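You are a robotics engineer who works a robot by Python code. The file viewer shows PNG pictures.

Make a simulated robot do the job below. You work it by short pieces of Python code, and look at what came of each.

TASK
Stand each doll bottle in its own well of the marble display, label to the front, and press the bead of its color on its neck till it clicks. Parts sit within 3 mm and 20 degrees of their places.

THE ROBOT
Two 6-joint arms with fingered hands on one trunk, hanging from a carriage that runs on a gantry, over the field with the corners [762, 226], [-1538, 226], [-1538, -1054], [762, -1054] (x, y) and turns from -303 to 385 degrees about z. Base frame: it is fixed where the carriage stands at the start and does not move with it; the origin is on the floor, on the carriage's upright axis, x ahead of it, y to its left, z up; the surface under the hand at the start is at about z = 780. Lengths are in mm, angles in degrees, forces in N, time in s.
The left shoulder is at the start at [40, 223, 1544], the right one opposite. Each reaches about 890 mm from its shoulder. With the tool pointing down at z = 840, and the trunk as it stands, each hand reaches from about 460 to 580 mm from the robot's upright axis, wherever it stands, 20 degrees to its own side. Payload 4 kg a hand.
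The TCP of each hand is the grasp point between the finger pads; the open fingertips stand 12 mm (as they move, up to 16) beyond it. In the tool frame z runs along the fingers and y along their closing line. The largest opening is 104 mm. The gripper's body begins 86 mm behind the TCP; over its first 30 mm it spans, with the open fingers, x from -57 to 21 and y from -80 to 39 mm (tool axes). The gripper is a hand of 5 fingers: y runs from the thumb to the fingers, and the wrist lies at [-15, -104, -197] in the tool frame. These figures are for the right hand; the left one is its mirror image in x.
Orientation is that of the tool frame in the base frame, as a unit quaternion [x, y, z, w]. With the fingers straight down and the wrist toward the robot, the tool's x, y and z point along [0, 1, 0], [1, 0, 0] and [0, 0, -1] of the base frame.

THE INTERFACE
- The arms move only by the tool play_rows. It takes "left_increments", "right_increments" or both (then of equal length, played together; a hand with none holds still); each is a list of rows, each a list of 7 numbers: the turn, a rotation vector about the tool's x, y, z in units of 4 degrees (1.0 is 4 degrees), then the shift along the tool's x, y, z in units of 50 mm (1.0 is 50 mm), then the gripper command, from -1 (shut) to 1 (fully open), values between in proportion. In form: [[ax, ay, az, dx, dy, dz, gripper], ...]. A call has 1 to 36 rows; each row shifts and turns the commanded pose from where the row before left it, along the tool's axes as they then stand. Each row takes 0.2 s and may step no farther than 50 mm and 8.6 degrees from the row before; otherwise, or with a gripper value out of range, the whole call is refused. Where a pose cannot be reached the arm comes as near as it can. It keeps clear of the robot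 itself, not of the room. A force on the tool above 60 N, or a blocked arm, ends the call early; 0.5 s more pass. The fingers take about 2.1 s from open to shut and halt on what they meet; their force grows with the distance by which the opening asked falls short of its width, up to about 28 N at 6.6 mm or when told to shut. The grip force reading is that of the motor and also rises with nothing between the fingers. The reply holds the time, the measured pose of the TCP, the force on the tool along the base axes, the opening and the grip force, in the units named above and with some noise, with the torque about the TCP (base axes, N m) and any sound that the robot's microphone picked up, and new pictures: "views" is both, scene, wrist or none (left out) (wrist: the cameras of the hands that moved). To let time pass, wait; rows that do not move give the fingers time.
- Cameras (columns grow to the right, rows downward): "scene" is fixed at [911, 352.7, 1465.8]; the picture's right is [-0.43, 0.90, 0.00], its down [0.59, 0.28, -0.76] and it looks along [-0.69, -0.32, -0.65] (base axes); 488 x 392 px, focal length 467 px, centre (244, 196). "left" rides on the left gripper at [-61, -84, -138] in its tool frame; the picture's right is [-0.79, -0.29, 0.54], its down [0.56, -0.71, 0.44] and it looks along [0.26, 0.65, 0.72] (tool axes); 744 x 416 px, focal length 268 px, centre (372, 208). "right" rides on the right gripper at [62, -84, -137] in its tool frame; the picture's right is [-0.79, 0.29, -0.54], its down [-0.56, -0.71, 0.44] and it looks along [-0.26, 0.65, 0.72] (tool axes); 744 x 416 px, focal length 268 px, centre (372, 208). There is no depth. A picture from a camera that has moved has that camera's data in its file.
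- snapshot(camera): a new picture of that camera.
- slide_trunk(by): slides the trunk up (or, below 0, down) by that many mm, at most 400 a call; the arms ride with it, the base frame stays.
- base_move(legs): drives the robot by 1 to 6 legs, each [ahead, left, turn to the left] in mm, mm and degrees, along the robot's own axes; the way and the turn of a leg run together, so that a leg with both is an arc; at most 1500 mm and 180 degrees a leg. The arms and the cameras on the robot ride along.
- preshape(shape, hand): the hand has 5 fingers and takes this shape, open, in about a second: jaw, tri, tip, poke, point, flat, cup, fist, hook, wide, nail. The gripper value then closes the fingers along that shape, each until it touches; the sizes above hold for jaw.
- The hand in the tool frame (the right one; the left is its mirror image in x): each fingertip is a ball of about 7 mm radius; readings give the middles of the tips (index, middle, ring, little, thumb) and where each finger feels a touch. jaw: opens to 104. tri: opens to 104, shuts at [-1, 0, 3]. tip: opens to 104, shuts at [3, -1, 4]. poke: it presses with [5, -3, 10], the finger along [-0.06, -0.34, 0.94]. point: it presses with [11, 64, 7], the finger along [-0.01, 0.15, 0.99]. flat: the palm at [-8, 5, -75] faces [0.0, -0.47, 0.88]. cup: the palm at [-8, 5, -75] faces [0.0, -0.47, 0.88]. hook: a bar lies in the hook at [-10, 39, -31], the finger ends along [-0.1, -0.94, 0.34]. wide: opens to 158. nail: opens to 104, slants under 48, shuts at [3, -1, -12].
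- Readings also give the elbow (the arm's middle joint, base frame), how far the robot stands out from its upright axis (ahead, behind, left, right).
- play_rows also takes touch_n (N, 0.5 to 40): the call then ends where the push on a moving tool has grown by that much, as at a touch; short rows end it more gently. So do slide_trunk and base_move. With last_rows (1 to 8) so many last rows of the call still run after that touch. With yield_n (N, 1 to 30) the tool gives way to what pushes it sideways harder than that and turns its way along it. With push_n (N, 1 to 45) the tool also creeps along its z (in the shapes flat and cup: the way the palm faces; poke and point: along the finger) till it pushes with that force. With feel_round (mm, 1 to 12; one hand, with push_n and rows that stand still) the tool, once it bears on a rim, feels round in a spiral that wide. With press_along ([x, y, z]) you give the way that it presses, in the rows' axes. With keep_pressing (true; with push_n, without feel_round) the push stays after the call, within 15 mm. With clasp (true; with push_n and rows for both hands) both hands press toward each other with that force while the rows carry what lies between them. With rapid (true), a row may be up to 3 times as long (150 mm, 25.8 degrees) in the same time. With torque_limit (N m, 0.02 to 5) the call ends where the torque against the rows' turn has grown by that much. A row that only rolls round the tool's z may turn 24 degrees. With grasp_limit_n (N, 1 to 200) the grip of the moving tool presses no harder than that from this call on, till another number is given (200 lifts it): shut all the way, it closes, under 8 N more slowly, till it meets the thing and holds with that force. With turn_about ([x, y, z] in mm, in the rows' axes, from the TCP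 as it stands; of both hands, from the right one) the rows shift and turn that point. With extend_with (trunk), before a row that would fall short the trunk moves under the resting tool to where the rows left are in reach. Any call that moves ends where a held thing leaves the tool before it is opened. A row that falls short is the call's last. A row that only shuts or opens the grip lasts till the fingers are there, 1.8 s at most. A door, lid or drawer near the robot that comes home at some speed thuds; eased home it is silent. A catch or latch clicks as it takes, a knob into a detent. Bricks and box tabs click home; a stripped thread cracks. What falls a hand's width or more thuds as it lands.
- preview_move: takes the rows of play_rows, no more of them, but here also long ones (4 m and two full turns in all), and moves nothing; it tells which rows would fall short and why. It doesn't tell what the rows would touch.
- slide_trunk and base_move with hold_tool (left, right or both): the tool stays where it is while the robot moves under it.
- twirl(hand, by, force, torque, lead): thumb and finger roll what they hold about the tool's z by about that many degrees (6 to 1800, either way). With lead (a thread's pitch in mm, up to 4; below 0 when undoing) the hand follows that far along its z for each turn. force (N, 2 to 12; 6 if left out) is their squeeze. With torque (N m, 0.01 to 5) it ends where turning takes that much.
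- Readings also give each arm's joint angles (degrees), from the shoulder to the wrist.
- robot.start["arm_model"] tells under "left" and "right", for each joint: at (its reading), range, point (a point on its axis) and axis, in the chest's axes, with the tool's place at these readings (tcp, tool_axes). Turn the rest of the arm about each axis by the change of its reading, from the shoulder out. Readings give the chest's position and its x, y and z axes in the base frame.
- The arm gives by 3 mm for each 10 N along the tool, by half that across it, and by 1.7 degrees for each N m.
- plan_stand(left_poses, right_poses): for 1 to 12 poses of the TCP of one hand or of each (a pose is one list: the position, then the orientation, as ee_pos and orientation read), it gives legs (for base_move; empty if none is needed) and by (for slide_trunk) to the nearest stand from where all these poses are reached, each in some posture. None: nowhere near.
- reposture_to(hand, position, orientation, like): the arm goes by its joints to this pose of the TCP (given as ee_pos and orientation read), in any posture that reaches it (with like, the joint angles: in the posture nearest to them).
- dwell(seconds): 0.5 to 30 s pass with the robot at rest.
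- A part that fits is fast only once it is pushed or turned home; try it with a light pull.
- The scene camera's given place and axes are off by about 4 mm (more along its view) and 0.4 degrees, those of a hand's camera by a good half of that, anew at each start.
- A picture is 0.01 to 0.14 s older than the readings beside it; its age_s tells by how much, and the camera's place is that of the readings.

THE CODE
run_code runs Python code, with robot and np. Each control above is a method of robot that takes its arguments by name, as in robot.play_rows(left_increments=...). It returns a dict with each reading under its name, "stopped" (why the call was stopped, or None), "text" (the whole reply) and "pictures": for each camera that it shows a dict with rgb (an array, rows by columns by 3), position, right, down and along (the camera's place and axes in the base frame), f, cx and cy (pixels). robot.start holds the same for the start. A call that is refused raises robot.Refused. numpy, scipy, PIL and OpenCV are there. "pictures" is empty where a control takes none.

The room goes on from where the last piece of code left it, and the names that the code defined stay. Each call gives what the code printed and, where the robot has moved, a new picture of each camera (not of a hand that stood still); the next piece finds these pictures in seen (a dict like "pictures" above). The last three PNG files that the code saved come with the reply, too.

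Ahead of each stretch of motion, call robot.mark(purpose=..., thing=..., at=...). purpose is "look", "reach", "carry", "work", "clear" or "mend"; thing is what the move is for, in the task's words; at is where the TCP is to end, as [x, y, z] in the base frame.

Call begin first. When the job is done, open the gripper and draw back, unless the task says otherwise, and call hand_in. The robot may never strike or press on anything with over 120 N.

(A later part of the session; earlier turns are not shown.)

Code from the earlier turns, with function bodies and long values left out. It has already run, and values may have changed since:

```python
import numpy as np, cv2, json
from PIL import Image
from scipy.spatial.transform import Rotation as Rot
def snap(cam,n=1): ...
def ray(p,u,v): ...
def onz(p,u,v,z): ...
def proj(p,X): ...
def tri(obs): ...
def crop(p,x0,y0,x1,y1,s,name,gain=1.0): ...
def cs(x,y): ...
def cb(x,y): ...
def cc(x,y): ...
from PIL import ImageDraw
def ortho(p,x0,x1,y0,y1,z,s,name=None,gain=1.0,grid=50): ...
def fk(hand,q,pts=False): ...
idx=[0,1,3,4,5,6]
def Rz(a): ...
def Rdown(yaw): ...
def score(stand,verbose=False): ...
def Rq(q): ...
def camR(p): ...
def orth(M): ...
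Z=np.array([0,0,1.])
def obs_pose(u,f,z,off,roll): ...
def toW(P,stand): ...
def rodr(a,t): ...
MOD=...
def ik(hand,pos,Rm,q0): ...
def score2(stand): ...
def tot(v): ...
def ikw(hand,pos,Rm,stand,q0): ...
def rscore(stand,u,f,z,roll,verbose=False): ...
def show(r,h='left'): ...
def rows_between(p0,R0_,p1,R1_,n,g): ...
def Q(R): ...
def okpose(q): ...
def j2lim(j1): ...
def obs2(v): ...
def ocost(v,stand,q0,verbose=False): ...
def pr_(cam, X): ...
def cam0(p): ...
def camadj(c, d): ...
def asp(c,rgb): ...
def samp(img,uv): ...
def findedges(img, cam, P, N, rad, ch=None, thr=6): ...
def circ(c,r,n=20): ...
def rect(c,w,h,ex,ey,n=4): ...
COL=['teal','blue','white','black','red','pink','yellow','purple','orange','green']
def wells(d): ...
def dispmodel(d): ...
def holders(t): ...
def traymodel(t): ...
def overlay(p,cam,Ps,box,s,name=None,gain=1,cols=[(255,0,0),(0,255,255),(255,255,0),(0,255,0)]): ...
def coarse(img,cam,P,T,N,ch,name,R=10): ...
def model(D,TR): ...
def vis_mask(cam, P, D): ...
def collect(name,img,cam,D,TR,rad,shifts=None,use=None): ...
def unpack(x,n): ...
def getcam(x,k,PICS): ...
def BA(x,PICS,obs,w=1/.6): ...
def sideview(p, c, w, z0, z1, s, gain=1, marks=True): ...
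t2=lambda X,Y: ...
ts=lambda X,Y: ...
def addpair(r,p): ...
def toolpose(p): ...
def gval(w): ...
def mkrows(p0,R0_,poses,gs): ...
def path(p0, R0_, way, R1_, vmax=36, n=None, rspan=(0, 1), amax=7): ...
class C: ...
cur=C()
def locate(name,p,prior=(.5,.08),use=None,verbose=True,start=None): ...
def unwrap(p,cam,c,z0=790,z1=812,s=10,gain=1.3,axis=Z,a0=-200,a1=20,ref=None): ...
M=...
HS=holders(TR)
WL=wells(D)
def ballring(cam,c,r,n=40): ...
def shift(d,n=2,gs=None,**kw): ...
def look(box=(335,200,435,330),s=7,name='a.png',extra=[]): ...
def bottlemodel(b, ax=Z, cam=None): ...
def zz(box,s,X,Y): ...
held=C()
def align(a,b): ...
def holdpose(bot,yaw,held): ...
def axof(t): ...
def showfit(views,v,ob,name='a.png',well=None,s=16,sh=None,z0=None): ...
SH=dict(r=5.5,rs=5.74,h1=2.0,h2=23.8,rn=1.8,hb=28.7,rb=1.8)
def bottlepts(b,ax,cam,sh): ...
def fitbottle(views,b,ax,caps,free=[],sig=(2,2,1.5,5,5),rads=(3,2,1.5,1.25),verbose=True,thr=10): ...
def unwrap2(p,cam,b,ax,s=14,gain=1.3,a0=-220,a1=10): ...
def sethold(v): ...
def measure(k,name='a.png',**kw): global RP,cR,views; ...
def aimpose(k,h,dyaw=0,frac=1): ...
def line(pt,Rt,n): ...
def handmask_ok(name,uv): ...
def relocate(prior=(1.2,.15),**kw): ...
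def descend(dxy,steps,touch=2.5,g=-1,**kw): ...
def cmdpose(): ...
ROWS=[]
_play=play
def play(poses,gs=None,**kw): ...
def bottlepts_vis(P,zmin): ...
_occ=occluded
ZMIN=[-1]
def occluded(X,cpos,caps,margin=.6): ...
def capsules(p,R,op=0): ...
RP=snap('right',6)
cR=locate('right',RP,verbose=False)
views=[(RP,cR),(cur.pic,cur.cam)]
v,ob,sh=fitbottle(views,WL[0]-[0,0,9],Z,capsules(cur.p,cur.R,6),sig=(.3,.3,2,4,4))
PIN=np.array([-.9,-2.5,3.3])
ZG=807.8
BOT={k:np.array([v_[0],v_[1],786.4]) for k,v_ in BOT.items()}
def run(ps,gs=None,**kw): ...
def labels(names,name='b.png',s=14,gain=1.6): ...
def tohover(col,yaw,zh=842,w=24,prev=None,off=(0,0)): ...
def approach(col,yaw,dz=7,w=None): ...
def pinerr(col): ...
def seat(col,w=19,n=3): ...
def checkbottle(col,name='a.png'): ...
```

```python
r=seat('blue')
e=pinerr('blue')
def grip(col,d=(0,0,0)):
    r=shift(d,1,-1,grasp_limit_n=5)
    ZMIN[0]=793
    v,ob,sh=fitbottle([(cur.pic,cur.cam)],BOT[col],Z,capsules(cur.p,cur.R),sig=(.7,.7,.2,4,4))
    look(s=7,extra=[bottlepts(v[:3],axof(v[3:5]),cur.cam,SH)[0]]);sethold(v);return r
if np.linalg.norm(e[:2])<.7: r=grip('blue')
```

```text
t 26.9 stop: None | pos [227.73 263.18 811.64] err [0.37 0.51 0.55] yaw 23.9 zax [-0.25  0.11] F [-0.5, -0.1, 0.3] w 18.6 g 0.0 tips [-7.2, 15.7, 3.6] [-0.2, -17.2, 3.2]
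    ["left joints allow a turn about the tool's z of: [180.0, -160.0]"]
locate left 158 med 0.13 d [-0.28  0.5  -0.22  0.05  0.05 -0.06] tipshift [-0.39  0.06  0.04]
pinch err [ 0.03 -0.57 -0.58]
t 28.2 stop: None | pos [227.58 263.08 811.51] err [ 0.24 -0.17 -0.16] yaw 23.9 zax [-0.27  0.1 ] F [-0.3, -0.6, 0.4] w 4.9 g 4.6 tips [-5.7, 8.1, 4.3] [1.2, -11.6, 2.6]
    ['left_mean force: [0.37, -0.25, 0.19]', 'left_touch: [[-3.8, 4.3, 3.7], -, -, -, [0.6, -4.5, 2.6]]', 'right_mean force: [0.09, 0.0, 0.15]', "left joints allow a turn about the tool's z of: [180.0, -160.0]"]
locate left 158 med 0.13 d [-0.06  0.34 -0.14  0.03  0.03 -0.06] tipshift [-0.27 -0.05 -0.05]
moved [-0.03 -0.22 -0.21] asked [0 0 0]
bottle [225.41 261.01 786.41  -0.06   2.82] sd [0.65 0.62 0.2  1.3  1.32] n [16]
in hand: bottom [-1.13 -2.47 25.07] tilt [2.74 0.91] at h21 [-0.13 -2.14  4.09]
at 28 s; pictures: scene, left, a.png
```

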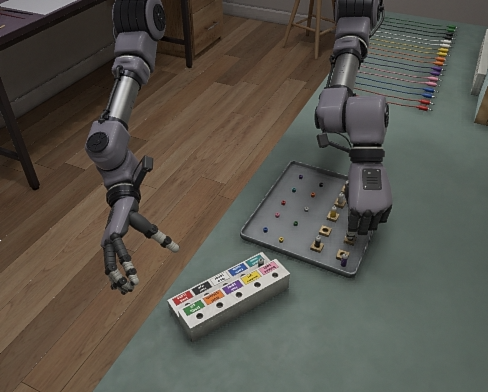

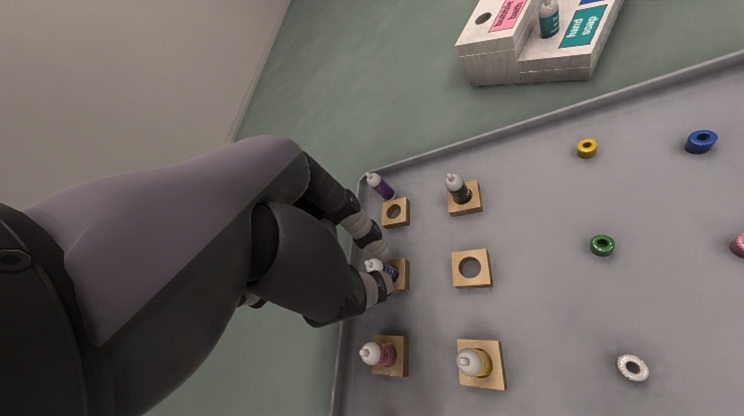

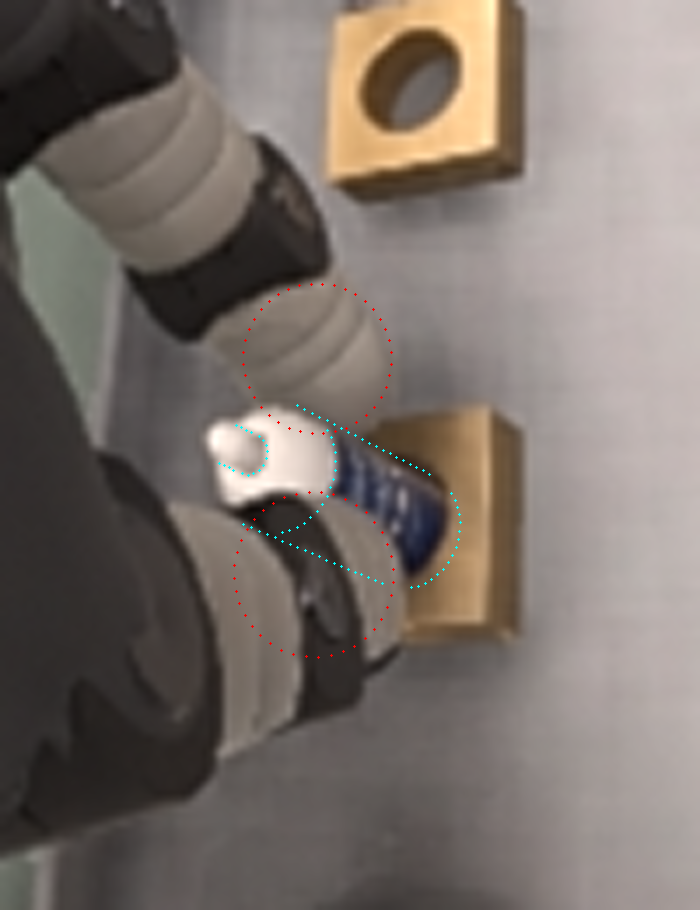

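```python
WI={c:i for i,c in enumerate(COL)}
def labelview(v,name='b.png'):
    Image.fromarray(np.hstack([unwrap2(p,c,v[:3],axof(v[3:5]),16) for p,c in views])).save(name)
def carry(col,yaw=-20,h=8,tiltf=.7):
    k=WI[col];hh=C();hh.b=held.b;a=held.a*[tiltf,tiltf,1];hh.a=a/np.linalg.norm(a)
    pt,Rt=holdpose(WL[k]+[0,0,h],yaw,hh);p0=cur.p.copy()
    top=(866 if k<5 else 884);dirn=(pt-p0)*[1,1,0];L_=np.linalg.norm(dirn);dirn/=L_
    zt=lambda P,z:np.r_[P[:2],z]
    way=[p0+[0,0,22],zt(p0+dirn*6,852),zt(p0+dirn*35,864),zt(pt-dirn*40,top),zt(pt-dirn*7,top-9),pt+[0,0,10],pt]
    ps=path(cur.p,cur.R,way,Rt,vmax=36,rspan=(.15,.85))
    robot.mark(purpose='carry',thing=col+' doll bottle to its well',at=(pt-[0,0,h+9]).tolist())
    r=run(ps,-1);ZMIN[0]=WL[k][2];v=measure(k);labelview(v);return v
v=carry('blue')
```

```text
t 31.4 stop: None | pos [411.53 113.92 837.19] err [-1.98  0.4   0.81] yaw -19.8 zax [1.19 1.64] F [0.3, 0.7, 0.0] w 4.6 g 5.0 tips [-5.7, 8.1, 4.3] [-0.3, -11.0, 3.5]
    ['left_touch: [[-3.3, 4.5, 3.8], -, -, -, [0.3, -4.6, 2.9]]', "left joints allow a turn about the tool's z of: [100.0, -10.0]"]
locate left 148 med 0.13 d [ 0.34 -1.77  1.19  0.07  0.04  0.01] tipshift [ 1.55 -1.76 -0.28]
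true err [-0.43 -1.36  0.53]
bottle [410.45 113.7  811.85   0.42  -2.04] sd [0.07 0.15 0.07 0.18 0.32] n [53, 29]
foot - well [-0.9  -0.3   8.58] tilt [ 0.42 -2.04]
in hand: bottom [-0.28 -3.26 25.03] tilt [0.13 1.68] at h21 [-0.23 -2.65  4.04]
at 31 s; pictures: scene, left, a.png, b.png
```

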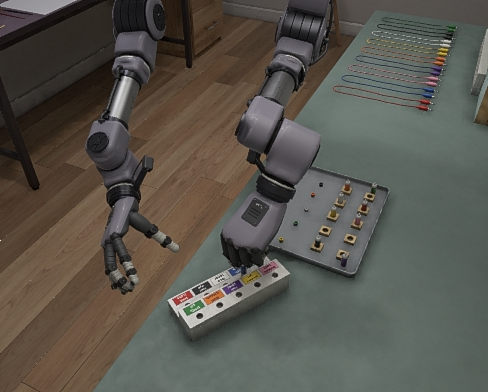

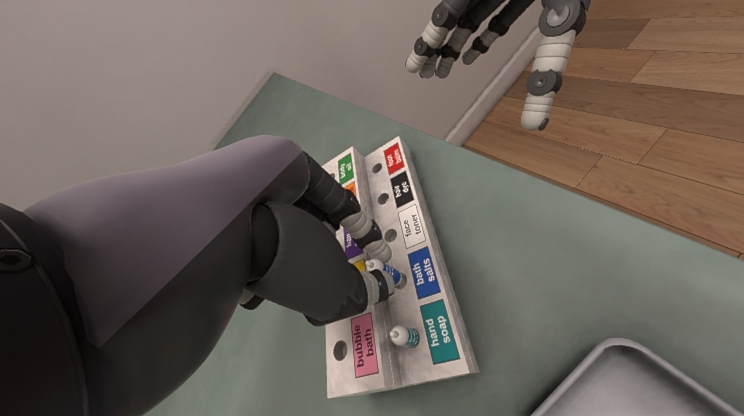

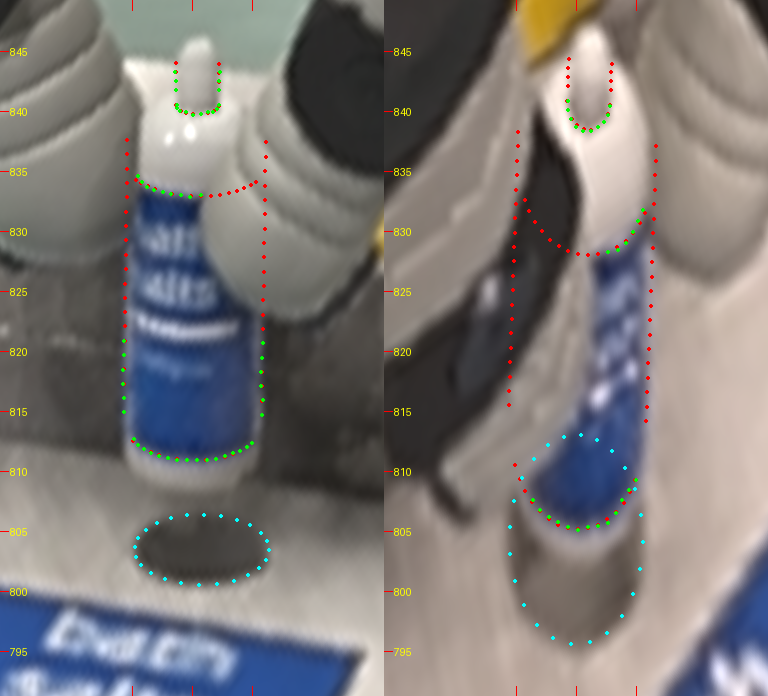

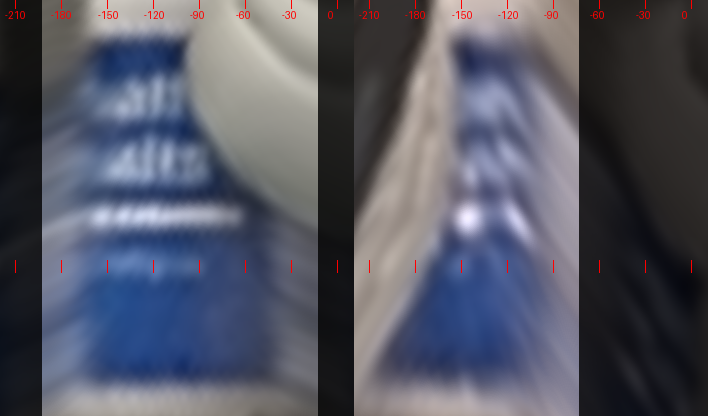

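```python
def lower(k,h,dyaw=0,frac=1,n=3):
    pt,Rt=aimpose(k,h,dyaw,frac);d=pt-cur.p;ps=line(pt,Rt,n)
    fr=np.minimum(1,np.arange(1,n+1)/(n-1)) if n>1 else [1]
    rv=Rot.from_matrix(cur.R.T@Rt).as_rotvec()
    ps=[(cur.p+d*[f_,f_,(i+1)/n],cur.R@Rot.from_rotvec(rv*f_).as_matrix()) for i,f_ in enumerate(fr)]
    r=play(ps,-1);relocate();print('true err',cur.p-pt);return measure(k)
v=lower(1,2.5)
```

```text
t 32.3 stop: None | pos [415.92 113.98 832.29] err [2.12 0.63 1.41] yaw -20.2 zax [ 1.79 -0.4 ] F [-1.1, 0.1, -0.1] w 4.6 g 4.9 tips [-5.7, 8.1, 4.3] [-0.3, -11.0, 3.5]
    ['left_touch: [[-4.3, 4.3, 4.4], -, -, -, [0.2, -4.8, 2.9]]', "left joints allow a turn about the tool's z of: [90.0, -20.0]"]
locate left 144 med 0.13 d [ 1.05 -0.72  0.34 -0.    0.13  0.13] tipshift [-0.15 -1.41 -0.66]
true err [ 1.97 -0.78  0.74]
bottle [413.39 113.3  806.47  -0.    -0.21] sd [0.07 0.15 0.08 0.22 0.32] n [53, 29]
foot - well [ 2.05 -0.69  3.21] tilt [-0.   -0.21]
in hand: bottom [-0.24 -3.23 25.07] tilt [0.05 1.77] at h21 [-0.22 -2.58  4.08]
at 32 s; pictures: scene, left, a.png
```

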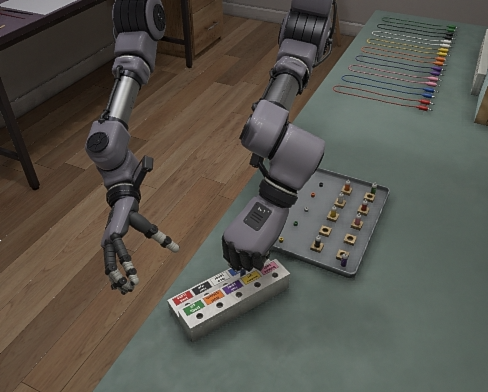

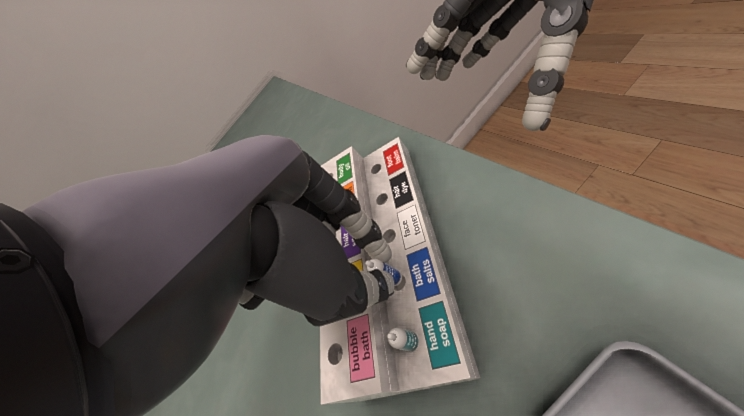

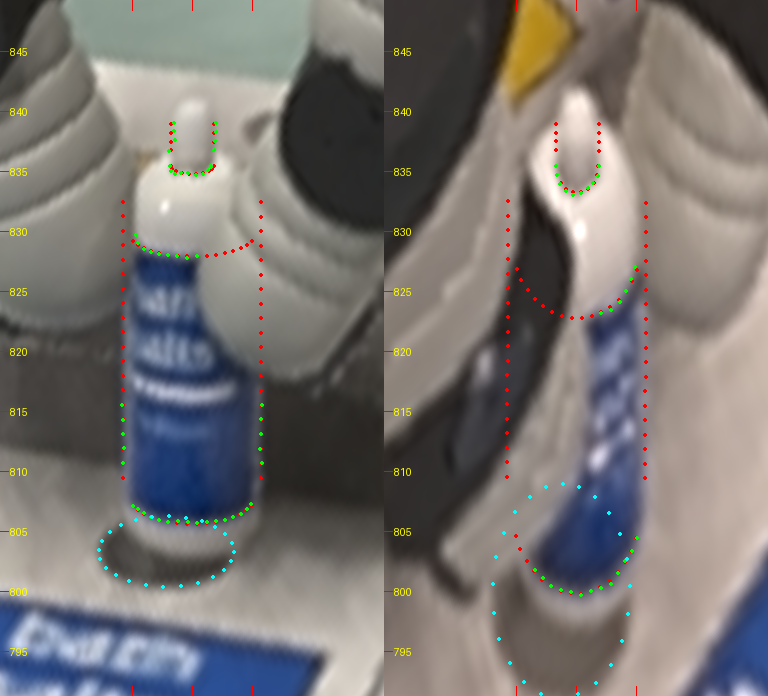

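```python
CHP=np.array([-52.5,-134.3,1429.7]);CHR=Rz(9.91)
def ikl(p,R,q0):
    ax,pt,at,tcp,T,rg=MOD['left'];x=np.array(q0,float)[idx];pos=CHR.T@(p-CHP);Rm=CHR.T@R
    for it in range(30):
        Rr=np.eye(3);t=np.zeros(3);A=[];P=[]
        for i in range(6):
            A.append(Rr@ax[i]);P.append(Rr@pt[i]+t)
            Ri=rodr(ax[i]/np.linalg.norm(ax[i]),np.radians(x[i]-at[i]));t=t+Rr@(pt[i]-Ri@pt[i]);Rr=Rr@Ri
        pp=Rr@tcp+t;A=np.array(A);P=np.array(P)
        e=np.r_[pos-pp,200*cv2.Rodrigues(Rm@(Rr@T).T)[0].ravel()]
        if np.linalg.norm(e)<.002: break
        J=np.vstack([np.cross(A,pp-P).T,200*A.T])
        d=np.degrees(np.linalg.solve(J.T@J+1e-3*np.eye(6),J.T@e));x=x+d*min(1,25/np.abs(d).max())
    q=np.zeros(7);q[idx]=x;return q
def truepose(p):
    cam=p['cam'];c0=camadj(cam0(p),M[1]);dR=cam[1]@c0[1].T;pp,R=toolpose(p)
    return cam[0]+dR@(pp-c0[0]),dR@R
def integrate(p,R,rows):
    out=[]
    for row in rows:
        p=p+R@np.array(row[3:6])*50;R=R@Rot.from_rotvec(np.radians(np.array(row[:3])*4)).as_matrix();out.append((p,R))
    return out
pc,Rc_=ROWS[0]['pre'];qprev=ikl(pc,Rc_,ROWS[0]['r']['left_joint angles'])
for e in ROWS:
    tr=integrate(pc,Rc_,e['rows']);qs=[qprev]
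    for p_,R_ in tr: qs.append(ikl(p_,R_,qs[-1]))
    qs=np.array(qs);pc,Rc_=tr[-1];qprev=qs[-1]
    tp_,tR=truepose(e['pic']);qt=ikl(tp_,tR,qprev)
    print('last dq',(qs[-1]-qs[max(len(qs)-3,0)])[idx],'| true-cmd',(qt-qprev)[idx],'| read-cmd',(np.array(e['r']['left_joint angles'])-qprev)[idx],'| pos',tp_-pc,e['r']['chest position'])
```

```text
last dq [0. 0. 0. 0. 0. 0.] | true-cmd [ 0.02 -0.02 -0.05 -0.03  0.01  0.01] | read-cmd [-0.02  0.22  0.13  0.08 -0.08  0.09] | pos [ 0.02 -0.15 -0.18] [-52.5, -134.3, 1429.7]
last dq [-2.81  3.62 -1.48  2.03  4.48  2.04] | true-cmd [ 0.01  0.36 -0.06  0.37  0.21  0.27] | read-cmd [-0.02  0.45 -0.03  0.49  0.33  0.29] | pos [0.52 1.44 0.49] [-52.5, -134.3, 1429.7]
last dq [ 0.39 -0.3  -1.68 -0.52  1.24  0.38] | true-cmd [ 0.15  0.37 -0.22  0.43 -0.07  0.16] | read-cmd [ 0.17  0.24 -0.27  0.38 -0.05  0.13] | pos [ 0.06  2.05 -0.64] [-52.4, -134.3, 1429.7]
last dq [ 0.24 -0.15 -0.96 -0.18  0.72  0.04] | true-cmd [ 0.09  0.49 -0.1   0.57 -0.05  0.1 ] | read-cmd [ 0.08  0.35 -0.08  0.4  -0.14  0.11] | pos [ 0.03  2.61 -0.05] [-52.5, -134.3, 1429.7]
last dq [0. 0. 0. 0. 0. 0.] | true-cmd [ 0.11  0.43 -0.14  0.48 -0.07  0.12] | read-cmd [ 0.08  0.35 -0.08  0.4  -0.14  0.11] | pos [-0.    2.39 -0.26] [-52.4, -134.3, 1429.6]
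last dq [ 0.65  0.18 -3.67  0.52  2.99 -0.58] | true-cmd [ 0.03  0.19  0.08  0.13 -0.16  0.31] | read-cmd [ 0.01  0.38  0.13  0.37 -0.23  0.4 ] | pos [-0.15  1.39  0.4 ] [-52.5, -134.3, 1429.7]
last dq [ 0.2   0.71 -0.87  1.96  0.66 -0.37] | true-cmd [ 0.36  0.12 -0.17  0.24 -0.31 -0.17] | read-cmd [ 0.29  0.31 -0.11  0.58 -0.17 -0.1 ] | pos [1.8  0.6  1.14] [-52.4, -134.4, 1429.7]
at 32 s; pictures: none, as the robot has not moved
```

```python
def glide(d,n=4,gs=None,**kw):
    p0=cur.p.copy();s=np.arange(1,n+1)/n;s=1-(1-s)**2
    r=play([(p0+np.array(d)*f_,cur.R) for f_ in s],gs,**kw);relocate();print('moved',cur.p-p0,'asked',np.array(d));return r
def center(k,h):
    global v
    d=WL[k]+[0,0,h]-v[:3];r=glide(d,4,-1);v=measure(k);return v
v=center(1,1.8)
```

```text
t 33.3 stop: None | pos [412.53 115.54 830.17] err [-1.19  2.28 -0.05] yaw -20.2 zax [ 1.75 -0.29] F [-0.2, -0.8, 0.0] w 4.6 g 4.9 tips [-5.7, 8.1, 4.3] [-0.3, -11.0, 3.5]
    ['left_touch: [[-4.1, 4.5, 3.9], -, -, -, [0.3, -4.9, 2.5]]', "left joints allow a turn about the tool's z of: [90.0, -20.0]"]
locate left 143 med 0.13 d [ 1.28 -0.84  0.36  0.07  0.05  0.02] tipshift [ 0.01 -1.7  -0.6 ]
moved [-3.23  1.27 -2.06] asked [-2.05  0.69 -1.41]
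bottle [410.3  114.62 804.5   -0.32  -0.26] sd [0.09 0.15 0.07 0.23 0.33] n [49, 29]
foot - well [-1.05  0.63  1.24] tilt [-0.32 -0.26]
in hand: bottom [-0.16 -3.14 24.98] tilt [-0.07  1.54] at h21 [-0.18 -2.57  3.99]
at 33 s; pictures: scene, left, a.png
```

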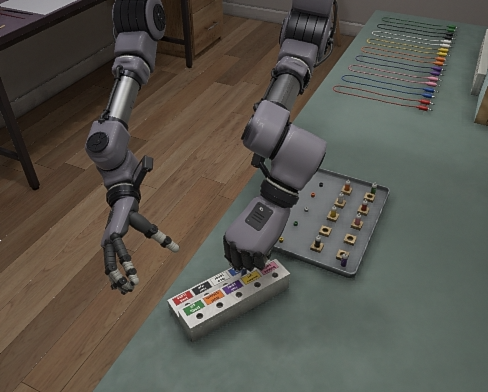

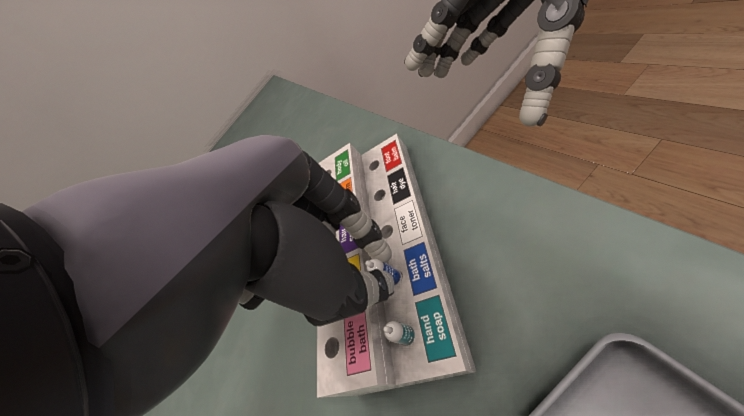

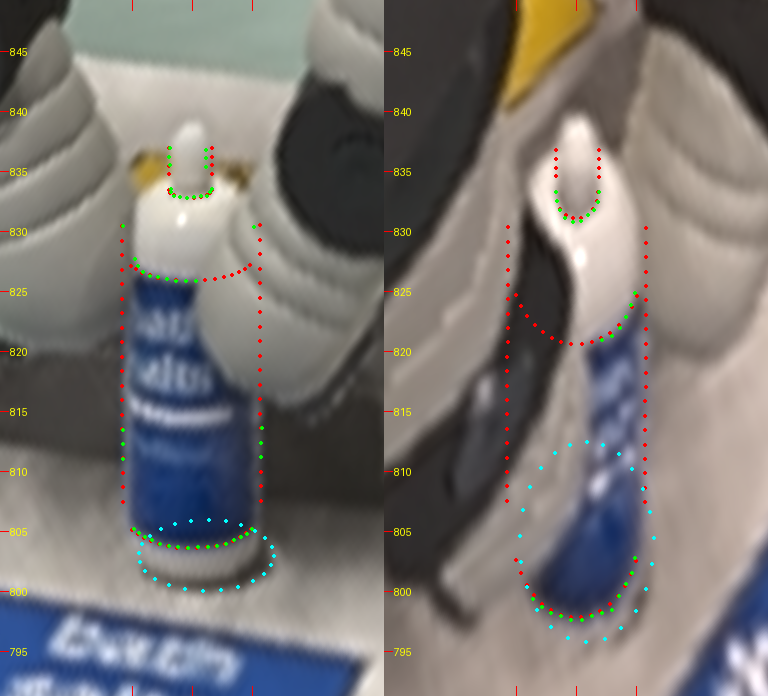

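```python
def rest(t=.6):
    p0=cur.p.copy();r=robot.dwell(seconds=t);cur.r=r;cur.pic=snap('left',4);addpair(r,cur.pic);relocate()
    ROWS.append(dict(rows=[],r=r,pic=cur.pic,pre=None,aim=None));print('t',r['clock'],'drift',cur.p-p0,'meanF',r.get('left_mean force'),r['left_joint angles']);return r
print(cur.r['left_joint angles'])
r=rest(1.0);v=measure(1)
```

```text
[5.9, -6.3, 0.0, 81.1, 15.7, -53.9, -36.9]
locate left 143 med 0.13 d [ 1.09 -0.32  0.47  0.08  0.03  0.02] tipshift [ 0.02 -1.18 -0.76]
t 34.3 drift [-0.21  0.43 -0.27] meanF [0.39, -0.1, 0.52] [5.9, -6.3, 0.0, 81.1, 15.7, -53.9, -36.9]
bottle [410.4  114.9  804.17  -1.15  -0.07] sd [0.08 0.14 0.07 0.25 0.32] n [45, 29]
foot - well [-0.95  0.91  0.9 ] tilt [-1.15 -0.07]
in hand: bottom [-0.2  -2.81 25.06] tilt [-0.16  0.72] at h21 [-0.26 -2.54  4.06]
at 34 s; pictures: scene, a.png
```

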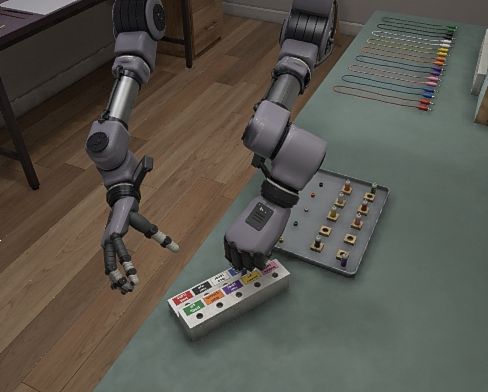

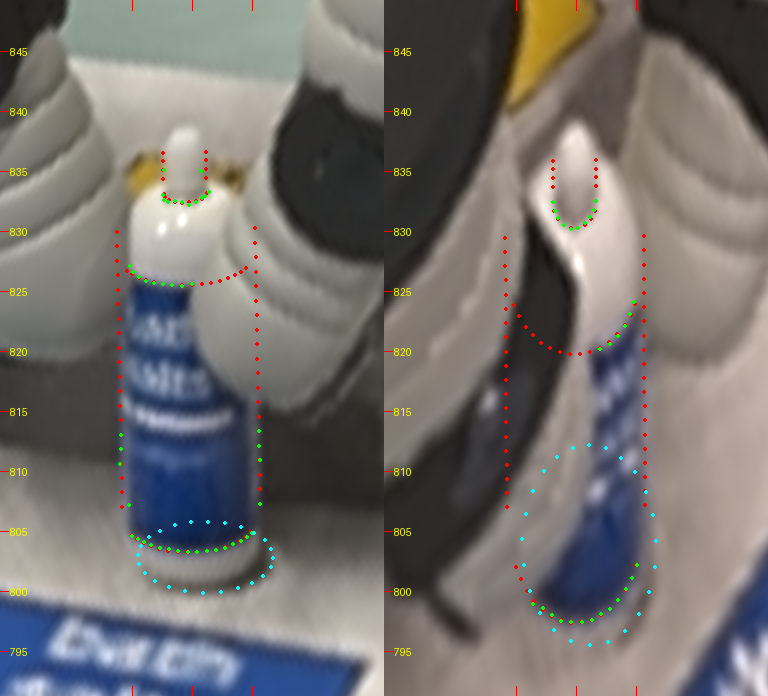

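```python
r=glide([.85,-.8,.5],3,-1);v=measure(1)
```

```text
t 35.0 stop: None | pos [411.69 114.03 828.8 ] err [-1.49  0.57 -1.01] yaw -20.1 zax [ 1.82 -0.3 ] F [0.3, 0.7, -0.2] w 4.3 g 5.4 tips [-5.7, 8.1, 4.3] [-0.3, -11.0, 3.5]
    ['left_touch: [[-3.5, 3.9, 3.8], -, -, -, [-0.2, -5.5, 3.5]]', "left joints allow a turn about the tool's z of: [90.0, -20.0]"]
locate left 140 med 0.12 d [-0.27 -0.87  0.43  0.06  0.04  0.09] tipshift [ 0.92 -0.65  0.28]
moved [ 0.28 -0.89 -0.23] asked [ 0.85 -0.8   0.5 ]
bottle [410.35 113.76 803.92  -0.51   0.37] sd [0.08 0.15 0.07 0.22 0.33] n [53, 29]
foot - well [-1.   -0.24  0.66] tilt [-0.51  0.37]
in hand: bottom [-0.58 -3.05 25.06] tilt [0.53 1.2 ] at h21 [-0.39 -2.61  4.07]
at 35 s; pictures: scene, a.png
```

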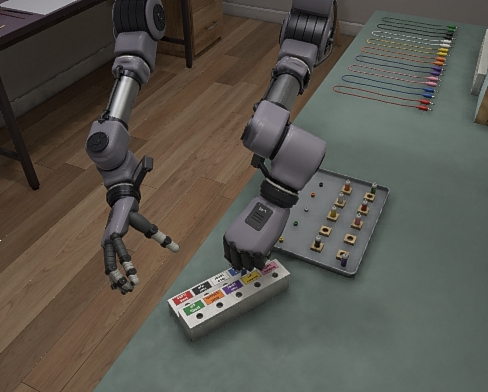

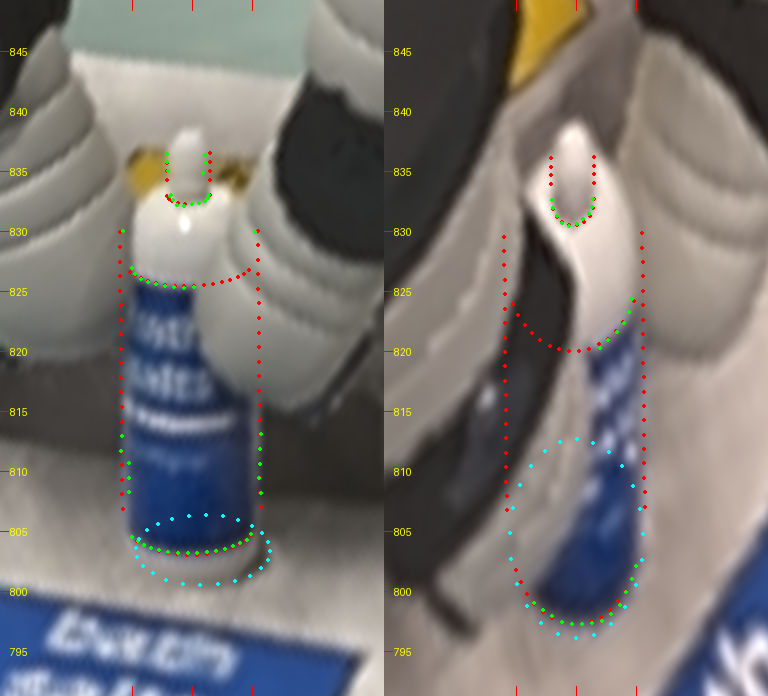

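```python
def insert(k,dxy,extra=1.2):
    global v
    dep=v[2]-(WL[k][2]-9)+extra
    st_=[.3,.8,1.2];rem=dep-sum(st_)-(1+.8+.6+.5);n=int(np.ceil(rem/1.6));st_+= [rem/n]*n+[1,.8,.6,.5]
    r=descend(dxy,st_)
    RP=snap('right',6);cR=locate('right',RP,verbose=False);vw=[(RP,cR),(cur.pic,cur.cam)]
    v,ob,sh=fitbottle(vw,WL[k]+[0,0,(cur.p+cur.R@held.b)[2]-WL[k][2]],Z,capsules(cur.p,cur.R),sig=(.3,.3,2,4,4));print('foot - well',v[:3]-WL[k],'tilt',v[3:5])
    showfit(vw,v,ob,'a.png',well=WL[k],s=12,z0=WL[k][2]-12);return r
r=insert(1,[.8,.2])
```

```text
t 37.5 stop: None | pos [414.1  114.98 819.21] err [0.69 1.41 1.  ] yaw -20.1 zax [ 1.84 -0.32] F [-1.0, -0.3, 2.2] w 4.3 g 4.8 tips [-5.7, 8.1, 4.3] [-0.3, -11.0, 3.5]
    ['left_touch: [[-3.9, 3.9, 3.3], -, -, -, [-0.3, -5.2, 2.7]]', "left joints allow a turn about the tool's z of: [80.0, -20.0]"]
locate left 137 med 0.13 d [ 1.06 -1.5  -0.06  0.09  0.1   0.11] tipshift [ 0.13 -2.19  0.1 ]
moved [ 1.61 -0.58 -9.76]
bottle [411.34 113.97 794.32   0.59  -1.15] sd [0.29 0.29 0.1  0.55 0.62] n [26, 15]
foot - well [-0.   -0.03 -8.95] tilt [ 0.59 -1.15]
at 38 s; pictures: scene, left, a.png
```

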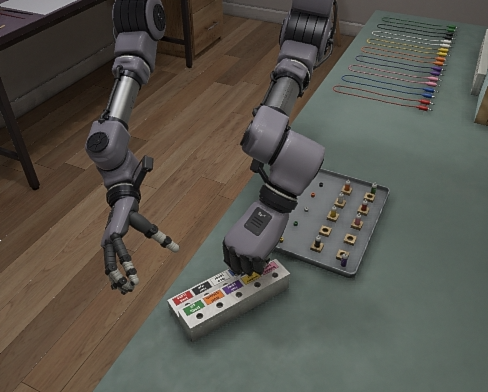

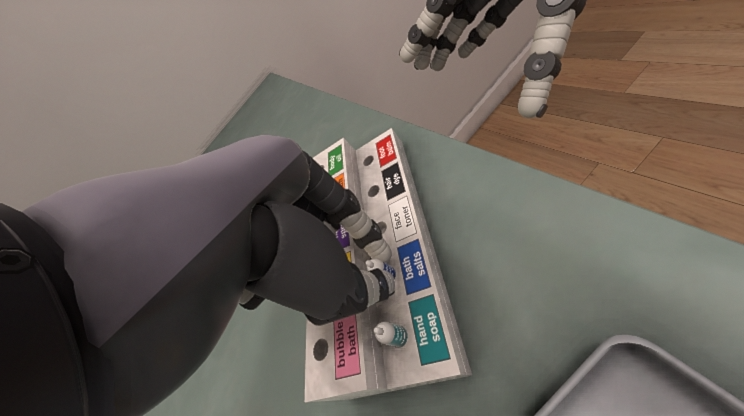

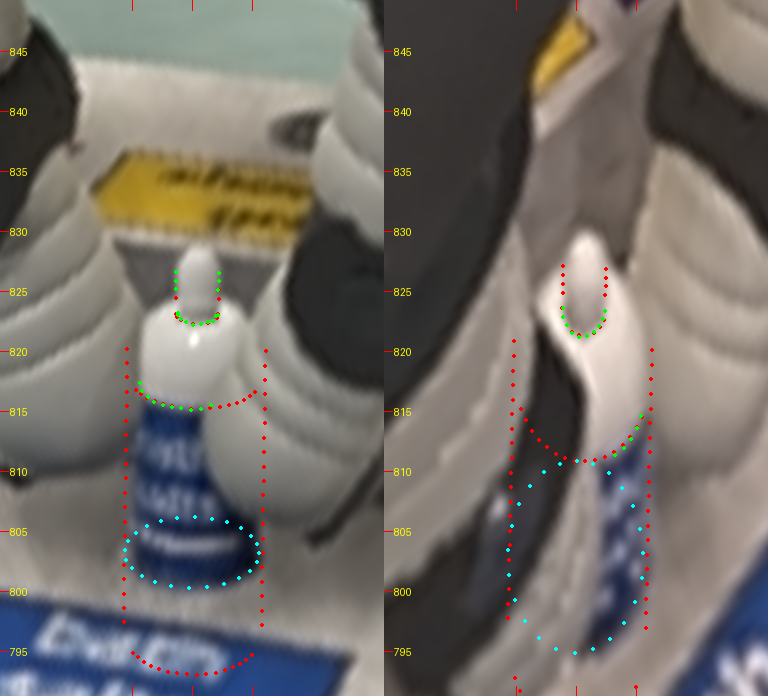

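```python
def release(col,w=20):
    robot.mark(purpose='clear',thing=col+' doll bottle',at=(cur.p+[0,0,30]).tolist())
    return shift([0,0,0],1,gval(w))
PLACED={}
def checkplaced(cols,name='c.png',gain=1.3):
    RP=snap('right',6);cR=locate('right',RP,verbose=False);ims=[]
    for col in cols:
        k=WI[col];ZMIN[0]=WL[k][2]
        v,ob,sh=fitbottle([(RP,cR)],WL[k]-[0,0,9],Z,[],sig=(.3,.3,2,2,2),verbose=False);PLACED[col]=v
        print(col,'foot - well',v[:3]-WL[k],'tilt',v[3:5])
        a=sideview(asp(cR,RP['rgb']),WL[k],9,WL[k][2]-4,WL[k][2]+30,10,gain,False);b=unwrap2(RP,cR,v[:3],axof(v[3:5]),13,gain)
        ims.append(np.hstack([a[:338],b[:338]]))
    while len(ims)%3 and len(ims)>3: ims.append(ims[0]*0)
    Image.fromarray(np.vstack([np.hstack(ims[i:i+3]) for i in range(0,len(ims),3)])).save(name)
    ZMIN[0]=793
release('blue')
r=tohover('white',5)
labels(['white','yellow','black','orange'],gain=1.3)
checkplaced(['teal','blue'])
```

```text
t 39.1 stop: None | pos [413.32 113.97 817.99] err [-0.91  1.17 -1.33] yaw -20.1 zax [ 1.79 -0.41] F [-0.2, -0.4, -0.3] w 17.9 g 0.0 tips [-7.2, 16.0, 3.6] [0.2, -18.2, 3.3]
    ['left_mean force: [-0.06, 0.08, 0.61]', 'right_mean force: [0.13, 0.02, 0.02]', "left joints allow a turn about the tool's z of: [80.0, -20.0]"]
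locate left 136 med 0.12 d [ 0.11 -1.5   0.34  0.05  0.04  0.1 ] tipshift [ 0.94 -1.38  0.41]
moved [ 0.03 -0.21 -0.92] asked [0 0 0]
t 42.2 stop: None | pos [130.16 212.22 844.99] err [-0.31 -0.05 -0.31] yaw 5.3 zax [0.02 0.13] F [0.3, 0.8, 0.2] w 21.2 g 0.0 tips [-7.8, 16.8, 3.9] [0.8, -19.7, 2.9]
    ["left joints allow a turn about the tool's z of: [130.0, -70.0]"]
locate left 316 med 0.15 d [-0.28  0.81  0.39  0.03 -0.02  0.05] tipshift [-0.22  0.78 -0.41]
true err [-0.53  0.73 -0.72]
teal foot - well [-0.01  0.02 -9.04] tilt [-0.32 -0.35]
blue foot - well [ 0.24 -0.03 -9.24] tilt [0.19 0.01]
at 42 s; pictures: scene, left, b.png, c.png
```

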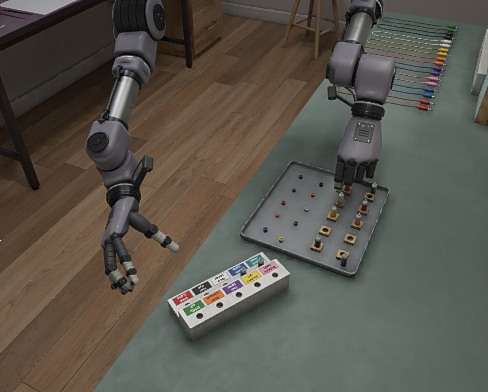

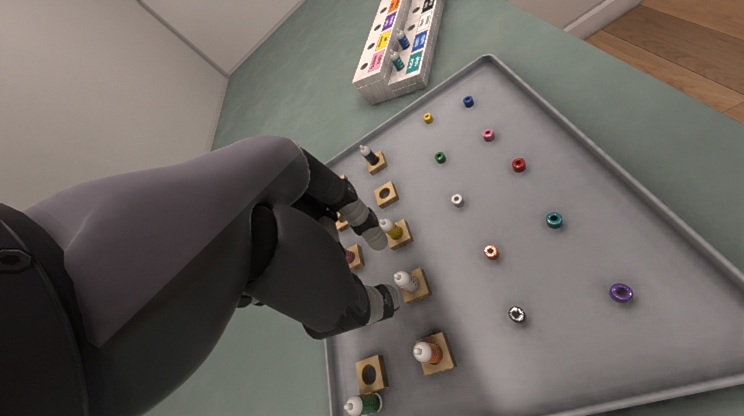

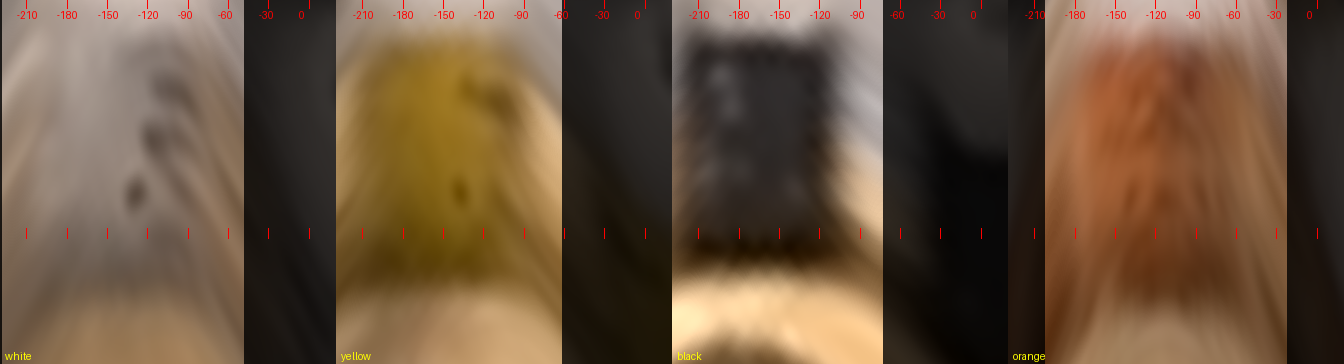

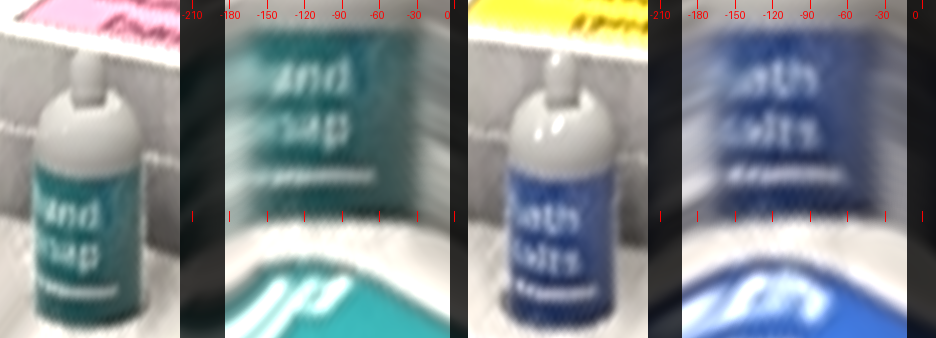

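```python
LW=cur.pic
PIN=np.array([-.6,-2.5,3.3])
r=approach('white',17);print(pinerr('white'));checkbottle('white');labels(['white','orange'],s=16,gain=1.4)
```

```text
t 43.3 stop: None | pos [130.57 212.19 817.52] err [ 0.3  -0.28 -0.58] yaw 17.1 zax [-0.17 -0.21] F [-0.5, 0.3, -0.2] w 21.2 g 0.1 tips [-7.8, 16.8, 3.9] [0.8, -19.7, 2.9]
    ["left joints allow a turn about the tool's z of: [150.0, -70.0]"]
locate left 199 med 0.13 d [-1.17  0.42 -0.32  0.09  0.1   0.02] tipshift [-0.23  0.68  0.59]
true err [0.06 0.4  0.02]
[-0.06 -0.39 -7.03]
bottle [127.86 211.06 786.4   -0.    -0.  ] sd [0.1  0.1  0.05 0.05 0.05] n [27]
white seen - assumed [-0.19 -0.1  -0.  ]
at 43 s; pictures: scene, left, a.png, b.png
```

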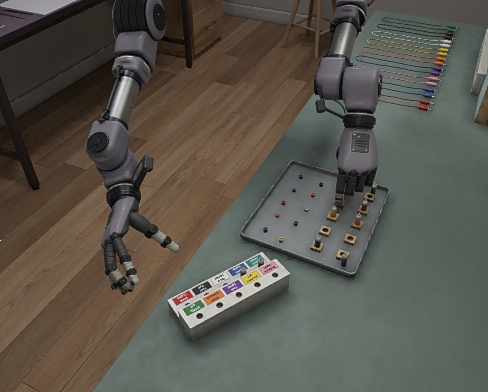

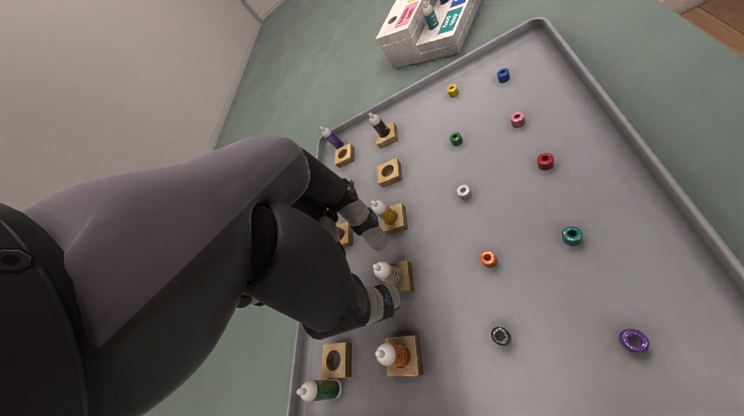

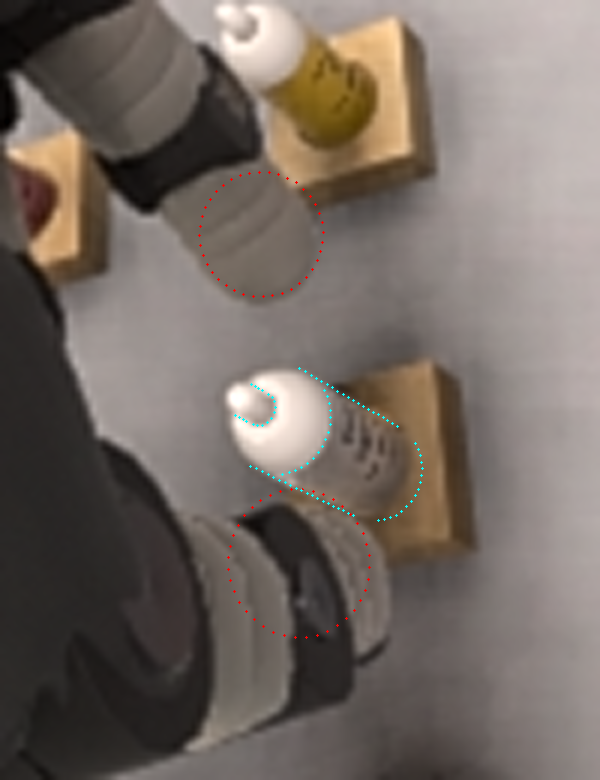

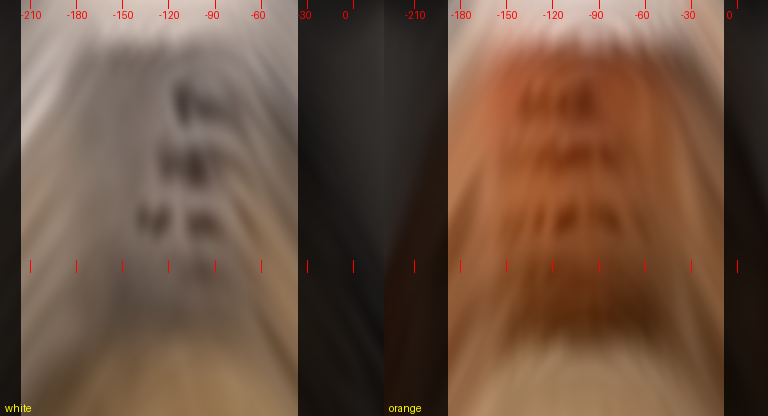

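```python
LW2=cur.pic
def seat(col,w=17.5):
    d=pinerr(col);p0=cur.p.copy()
    ps=[(p0+d*[a,a,b],cur.R) for a,b in [(.7,.35),(1,.75),(1,.94),(1,1)]]
    r=play(ps,gval(w));relocate();print('pinch err',pinerr(col));return r
def grip(col):
    r=shift([0,0,0],1,-1,grasp_limit_n=5)
    z=(cur.R.T@(BOT[col]-cur.p))[2]
    held.b=np.array([-.6,-2.9,z]);held.a=np.array([.01,.017,-1]);held.a/=np.linalg.norm(held.a)
    im=look(s=6,name='c.png',extra=[bottlepts(cur.p+cur.R@held.b,cur.R@held.a,cur.cam,SH)[0]])
    ok=3<r['left_grip_width']<7.5 and r['left_grasp_force']>2.5
    print('grip ok',ok,'z',z);return ok
def pickcarry(col,yaw=-20,lim=1.0):
    seat(col)
    e=pinerr(col)
    if np.linalg.norm(e[:2])>lim: glide(e*[.8,.8,.5],3);print(pinerr(col))
    if grip(col): return carry(col,yaw,tiltf=1)
v=pickcarry('white')
```

```text
t 44.6 stop: None | pos [131.09 212.41 812.37] err [ 0.81 -0.07  1.29] yaw 17.0 zax [-0.07 -0.17] F [0.1, -0.2, 0.0] w 15.5 g 0.0 tips [-6.5, 13.8, 4.6] [0.4, -16.2, 2.6]
    ["left joints allow a turn about the tool's z of: [150.0, -150.0]"]
locate left 180 med 0.13 d [-0.05  0.91 -0.3   0.    0.14  0.03] tipshift [-0.93 -0.13 -0.38]
pinch err [ 0.13  0.2  -0.91]
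t 45.7 stop: None | pos [131.09 212.21 812.38] err [ 0.94 -0.07  0.38] yaw 17.0 zax [-0.07 -0.17] F [0.3, 0.0, 0.6] w 2.6 g 4.2 tips [-5.7, 9.4, 5.0] [0.6, -9.2, 3.1]
    ['left_mean force: [-0.17, 0.04, 0.47]', 'left_touch: [[-2.7, 4.7, 4.0], -, -, -, [-0.4, -4.4, 3.0]]', 'right_mean force: [0.05, -0.07, 0.11]', "left joints allow a turn about the tool's z of: [150.0, -150.0]"]
locate left 180 med 0.14 d [-0.24  1.29 -0.35 -0.01  0.13  0.04] tipshift [-1.29  0.17 -0.39]
moved [-0.35  0.1  -0.01] asked [0 0 0]
grip ok False z 25.597587362395945
at 46 s; pictures: scene, left, c.png
```

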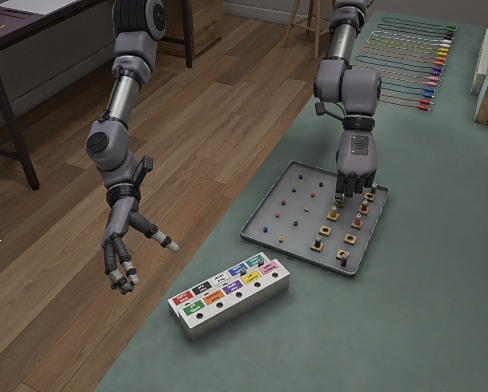

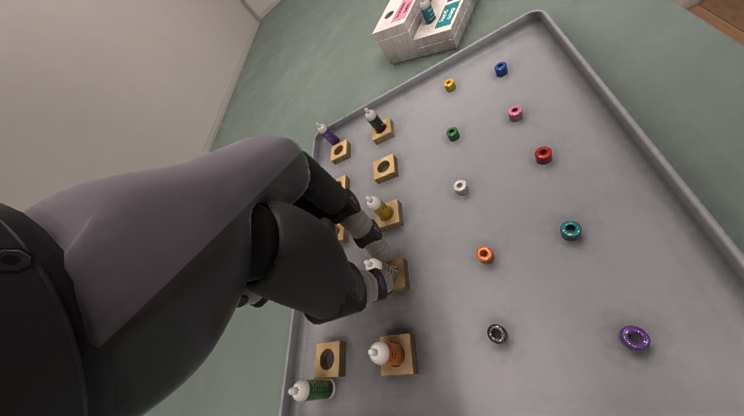

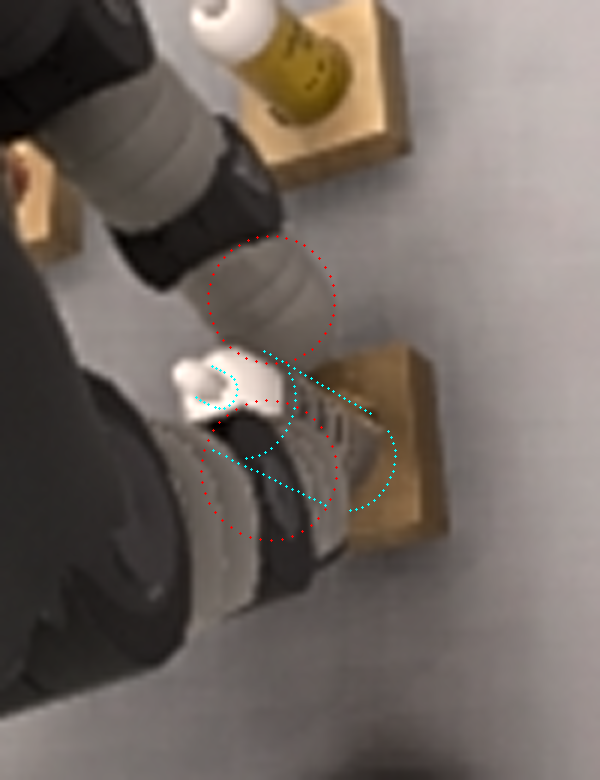

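```python
v=carry('white',-20,tiltf=1)
```

```text
t 48.4 stop: stopped in row 12 (left hand): the held thing left the tool; the commanded pose is now the measured one | pos [316.93 143.9  865.58] err [-129.55   49.87   28.67] yaw -7.4 zax [0.5  0.44] F [0.4, 1.0, -1.1] w 0.2 g 3.2 tips [-6.0, 4.4, 4.4] [0.2, -6.1, 2.6]
    ["left joints allow a turn about the tool's z of: [110.0, -10.0]", 'stopped in row 12 (left hand): the held thing left the tool; the commanded pose is now the measured one']
locate left 257 med 0.13 d [ 0.89 -0.85 -0.55  0.06  0.01 -0.  ] tipshift [-0.07 -1.44  0.3 ]
true err [-129.62   48.44   28.98]
bottle [314.38 142.81 840.21   0.68  -0.55] sd [1.57 1.46 1.41 3.28 3.09] n [0, 7]
foot - well [-129.67   48.26   36.95] tilt [ 0.68 -0.55]
in hand: bottom [-0.19 -2.72 25.65] tilt [0.01 1.23] at h21 [-0.19 -2.26  4.66]
at 49 s; pictures: scene, left, a.png, b.png
```

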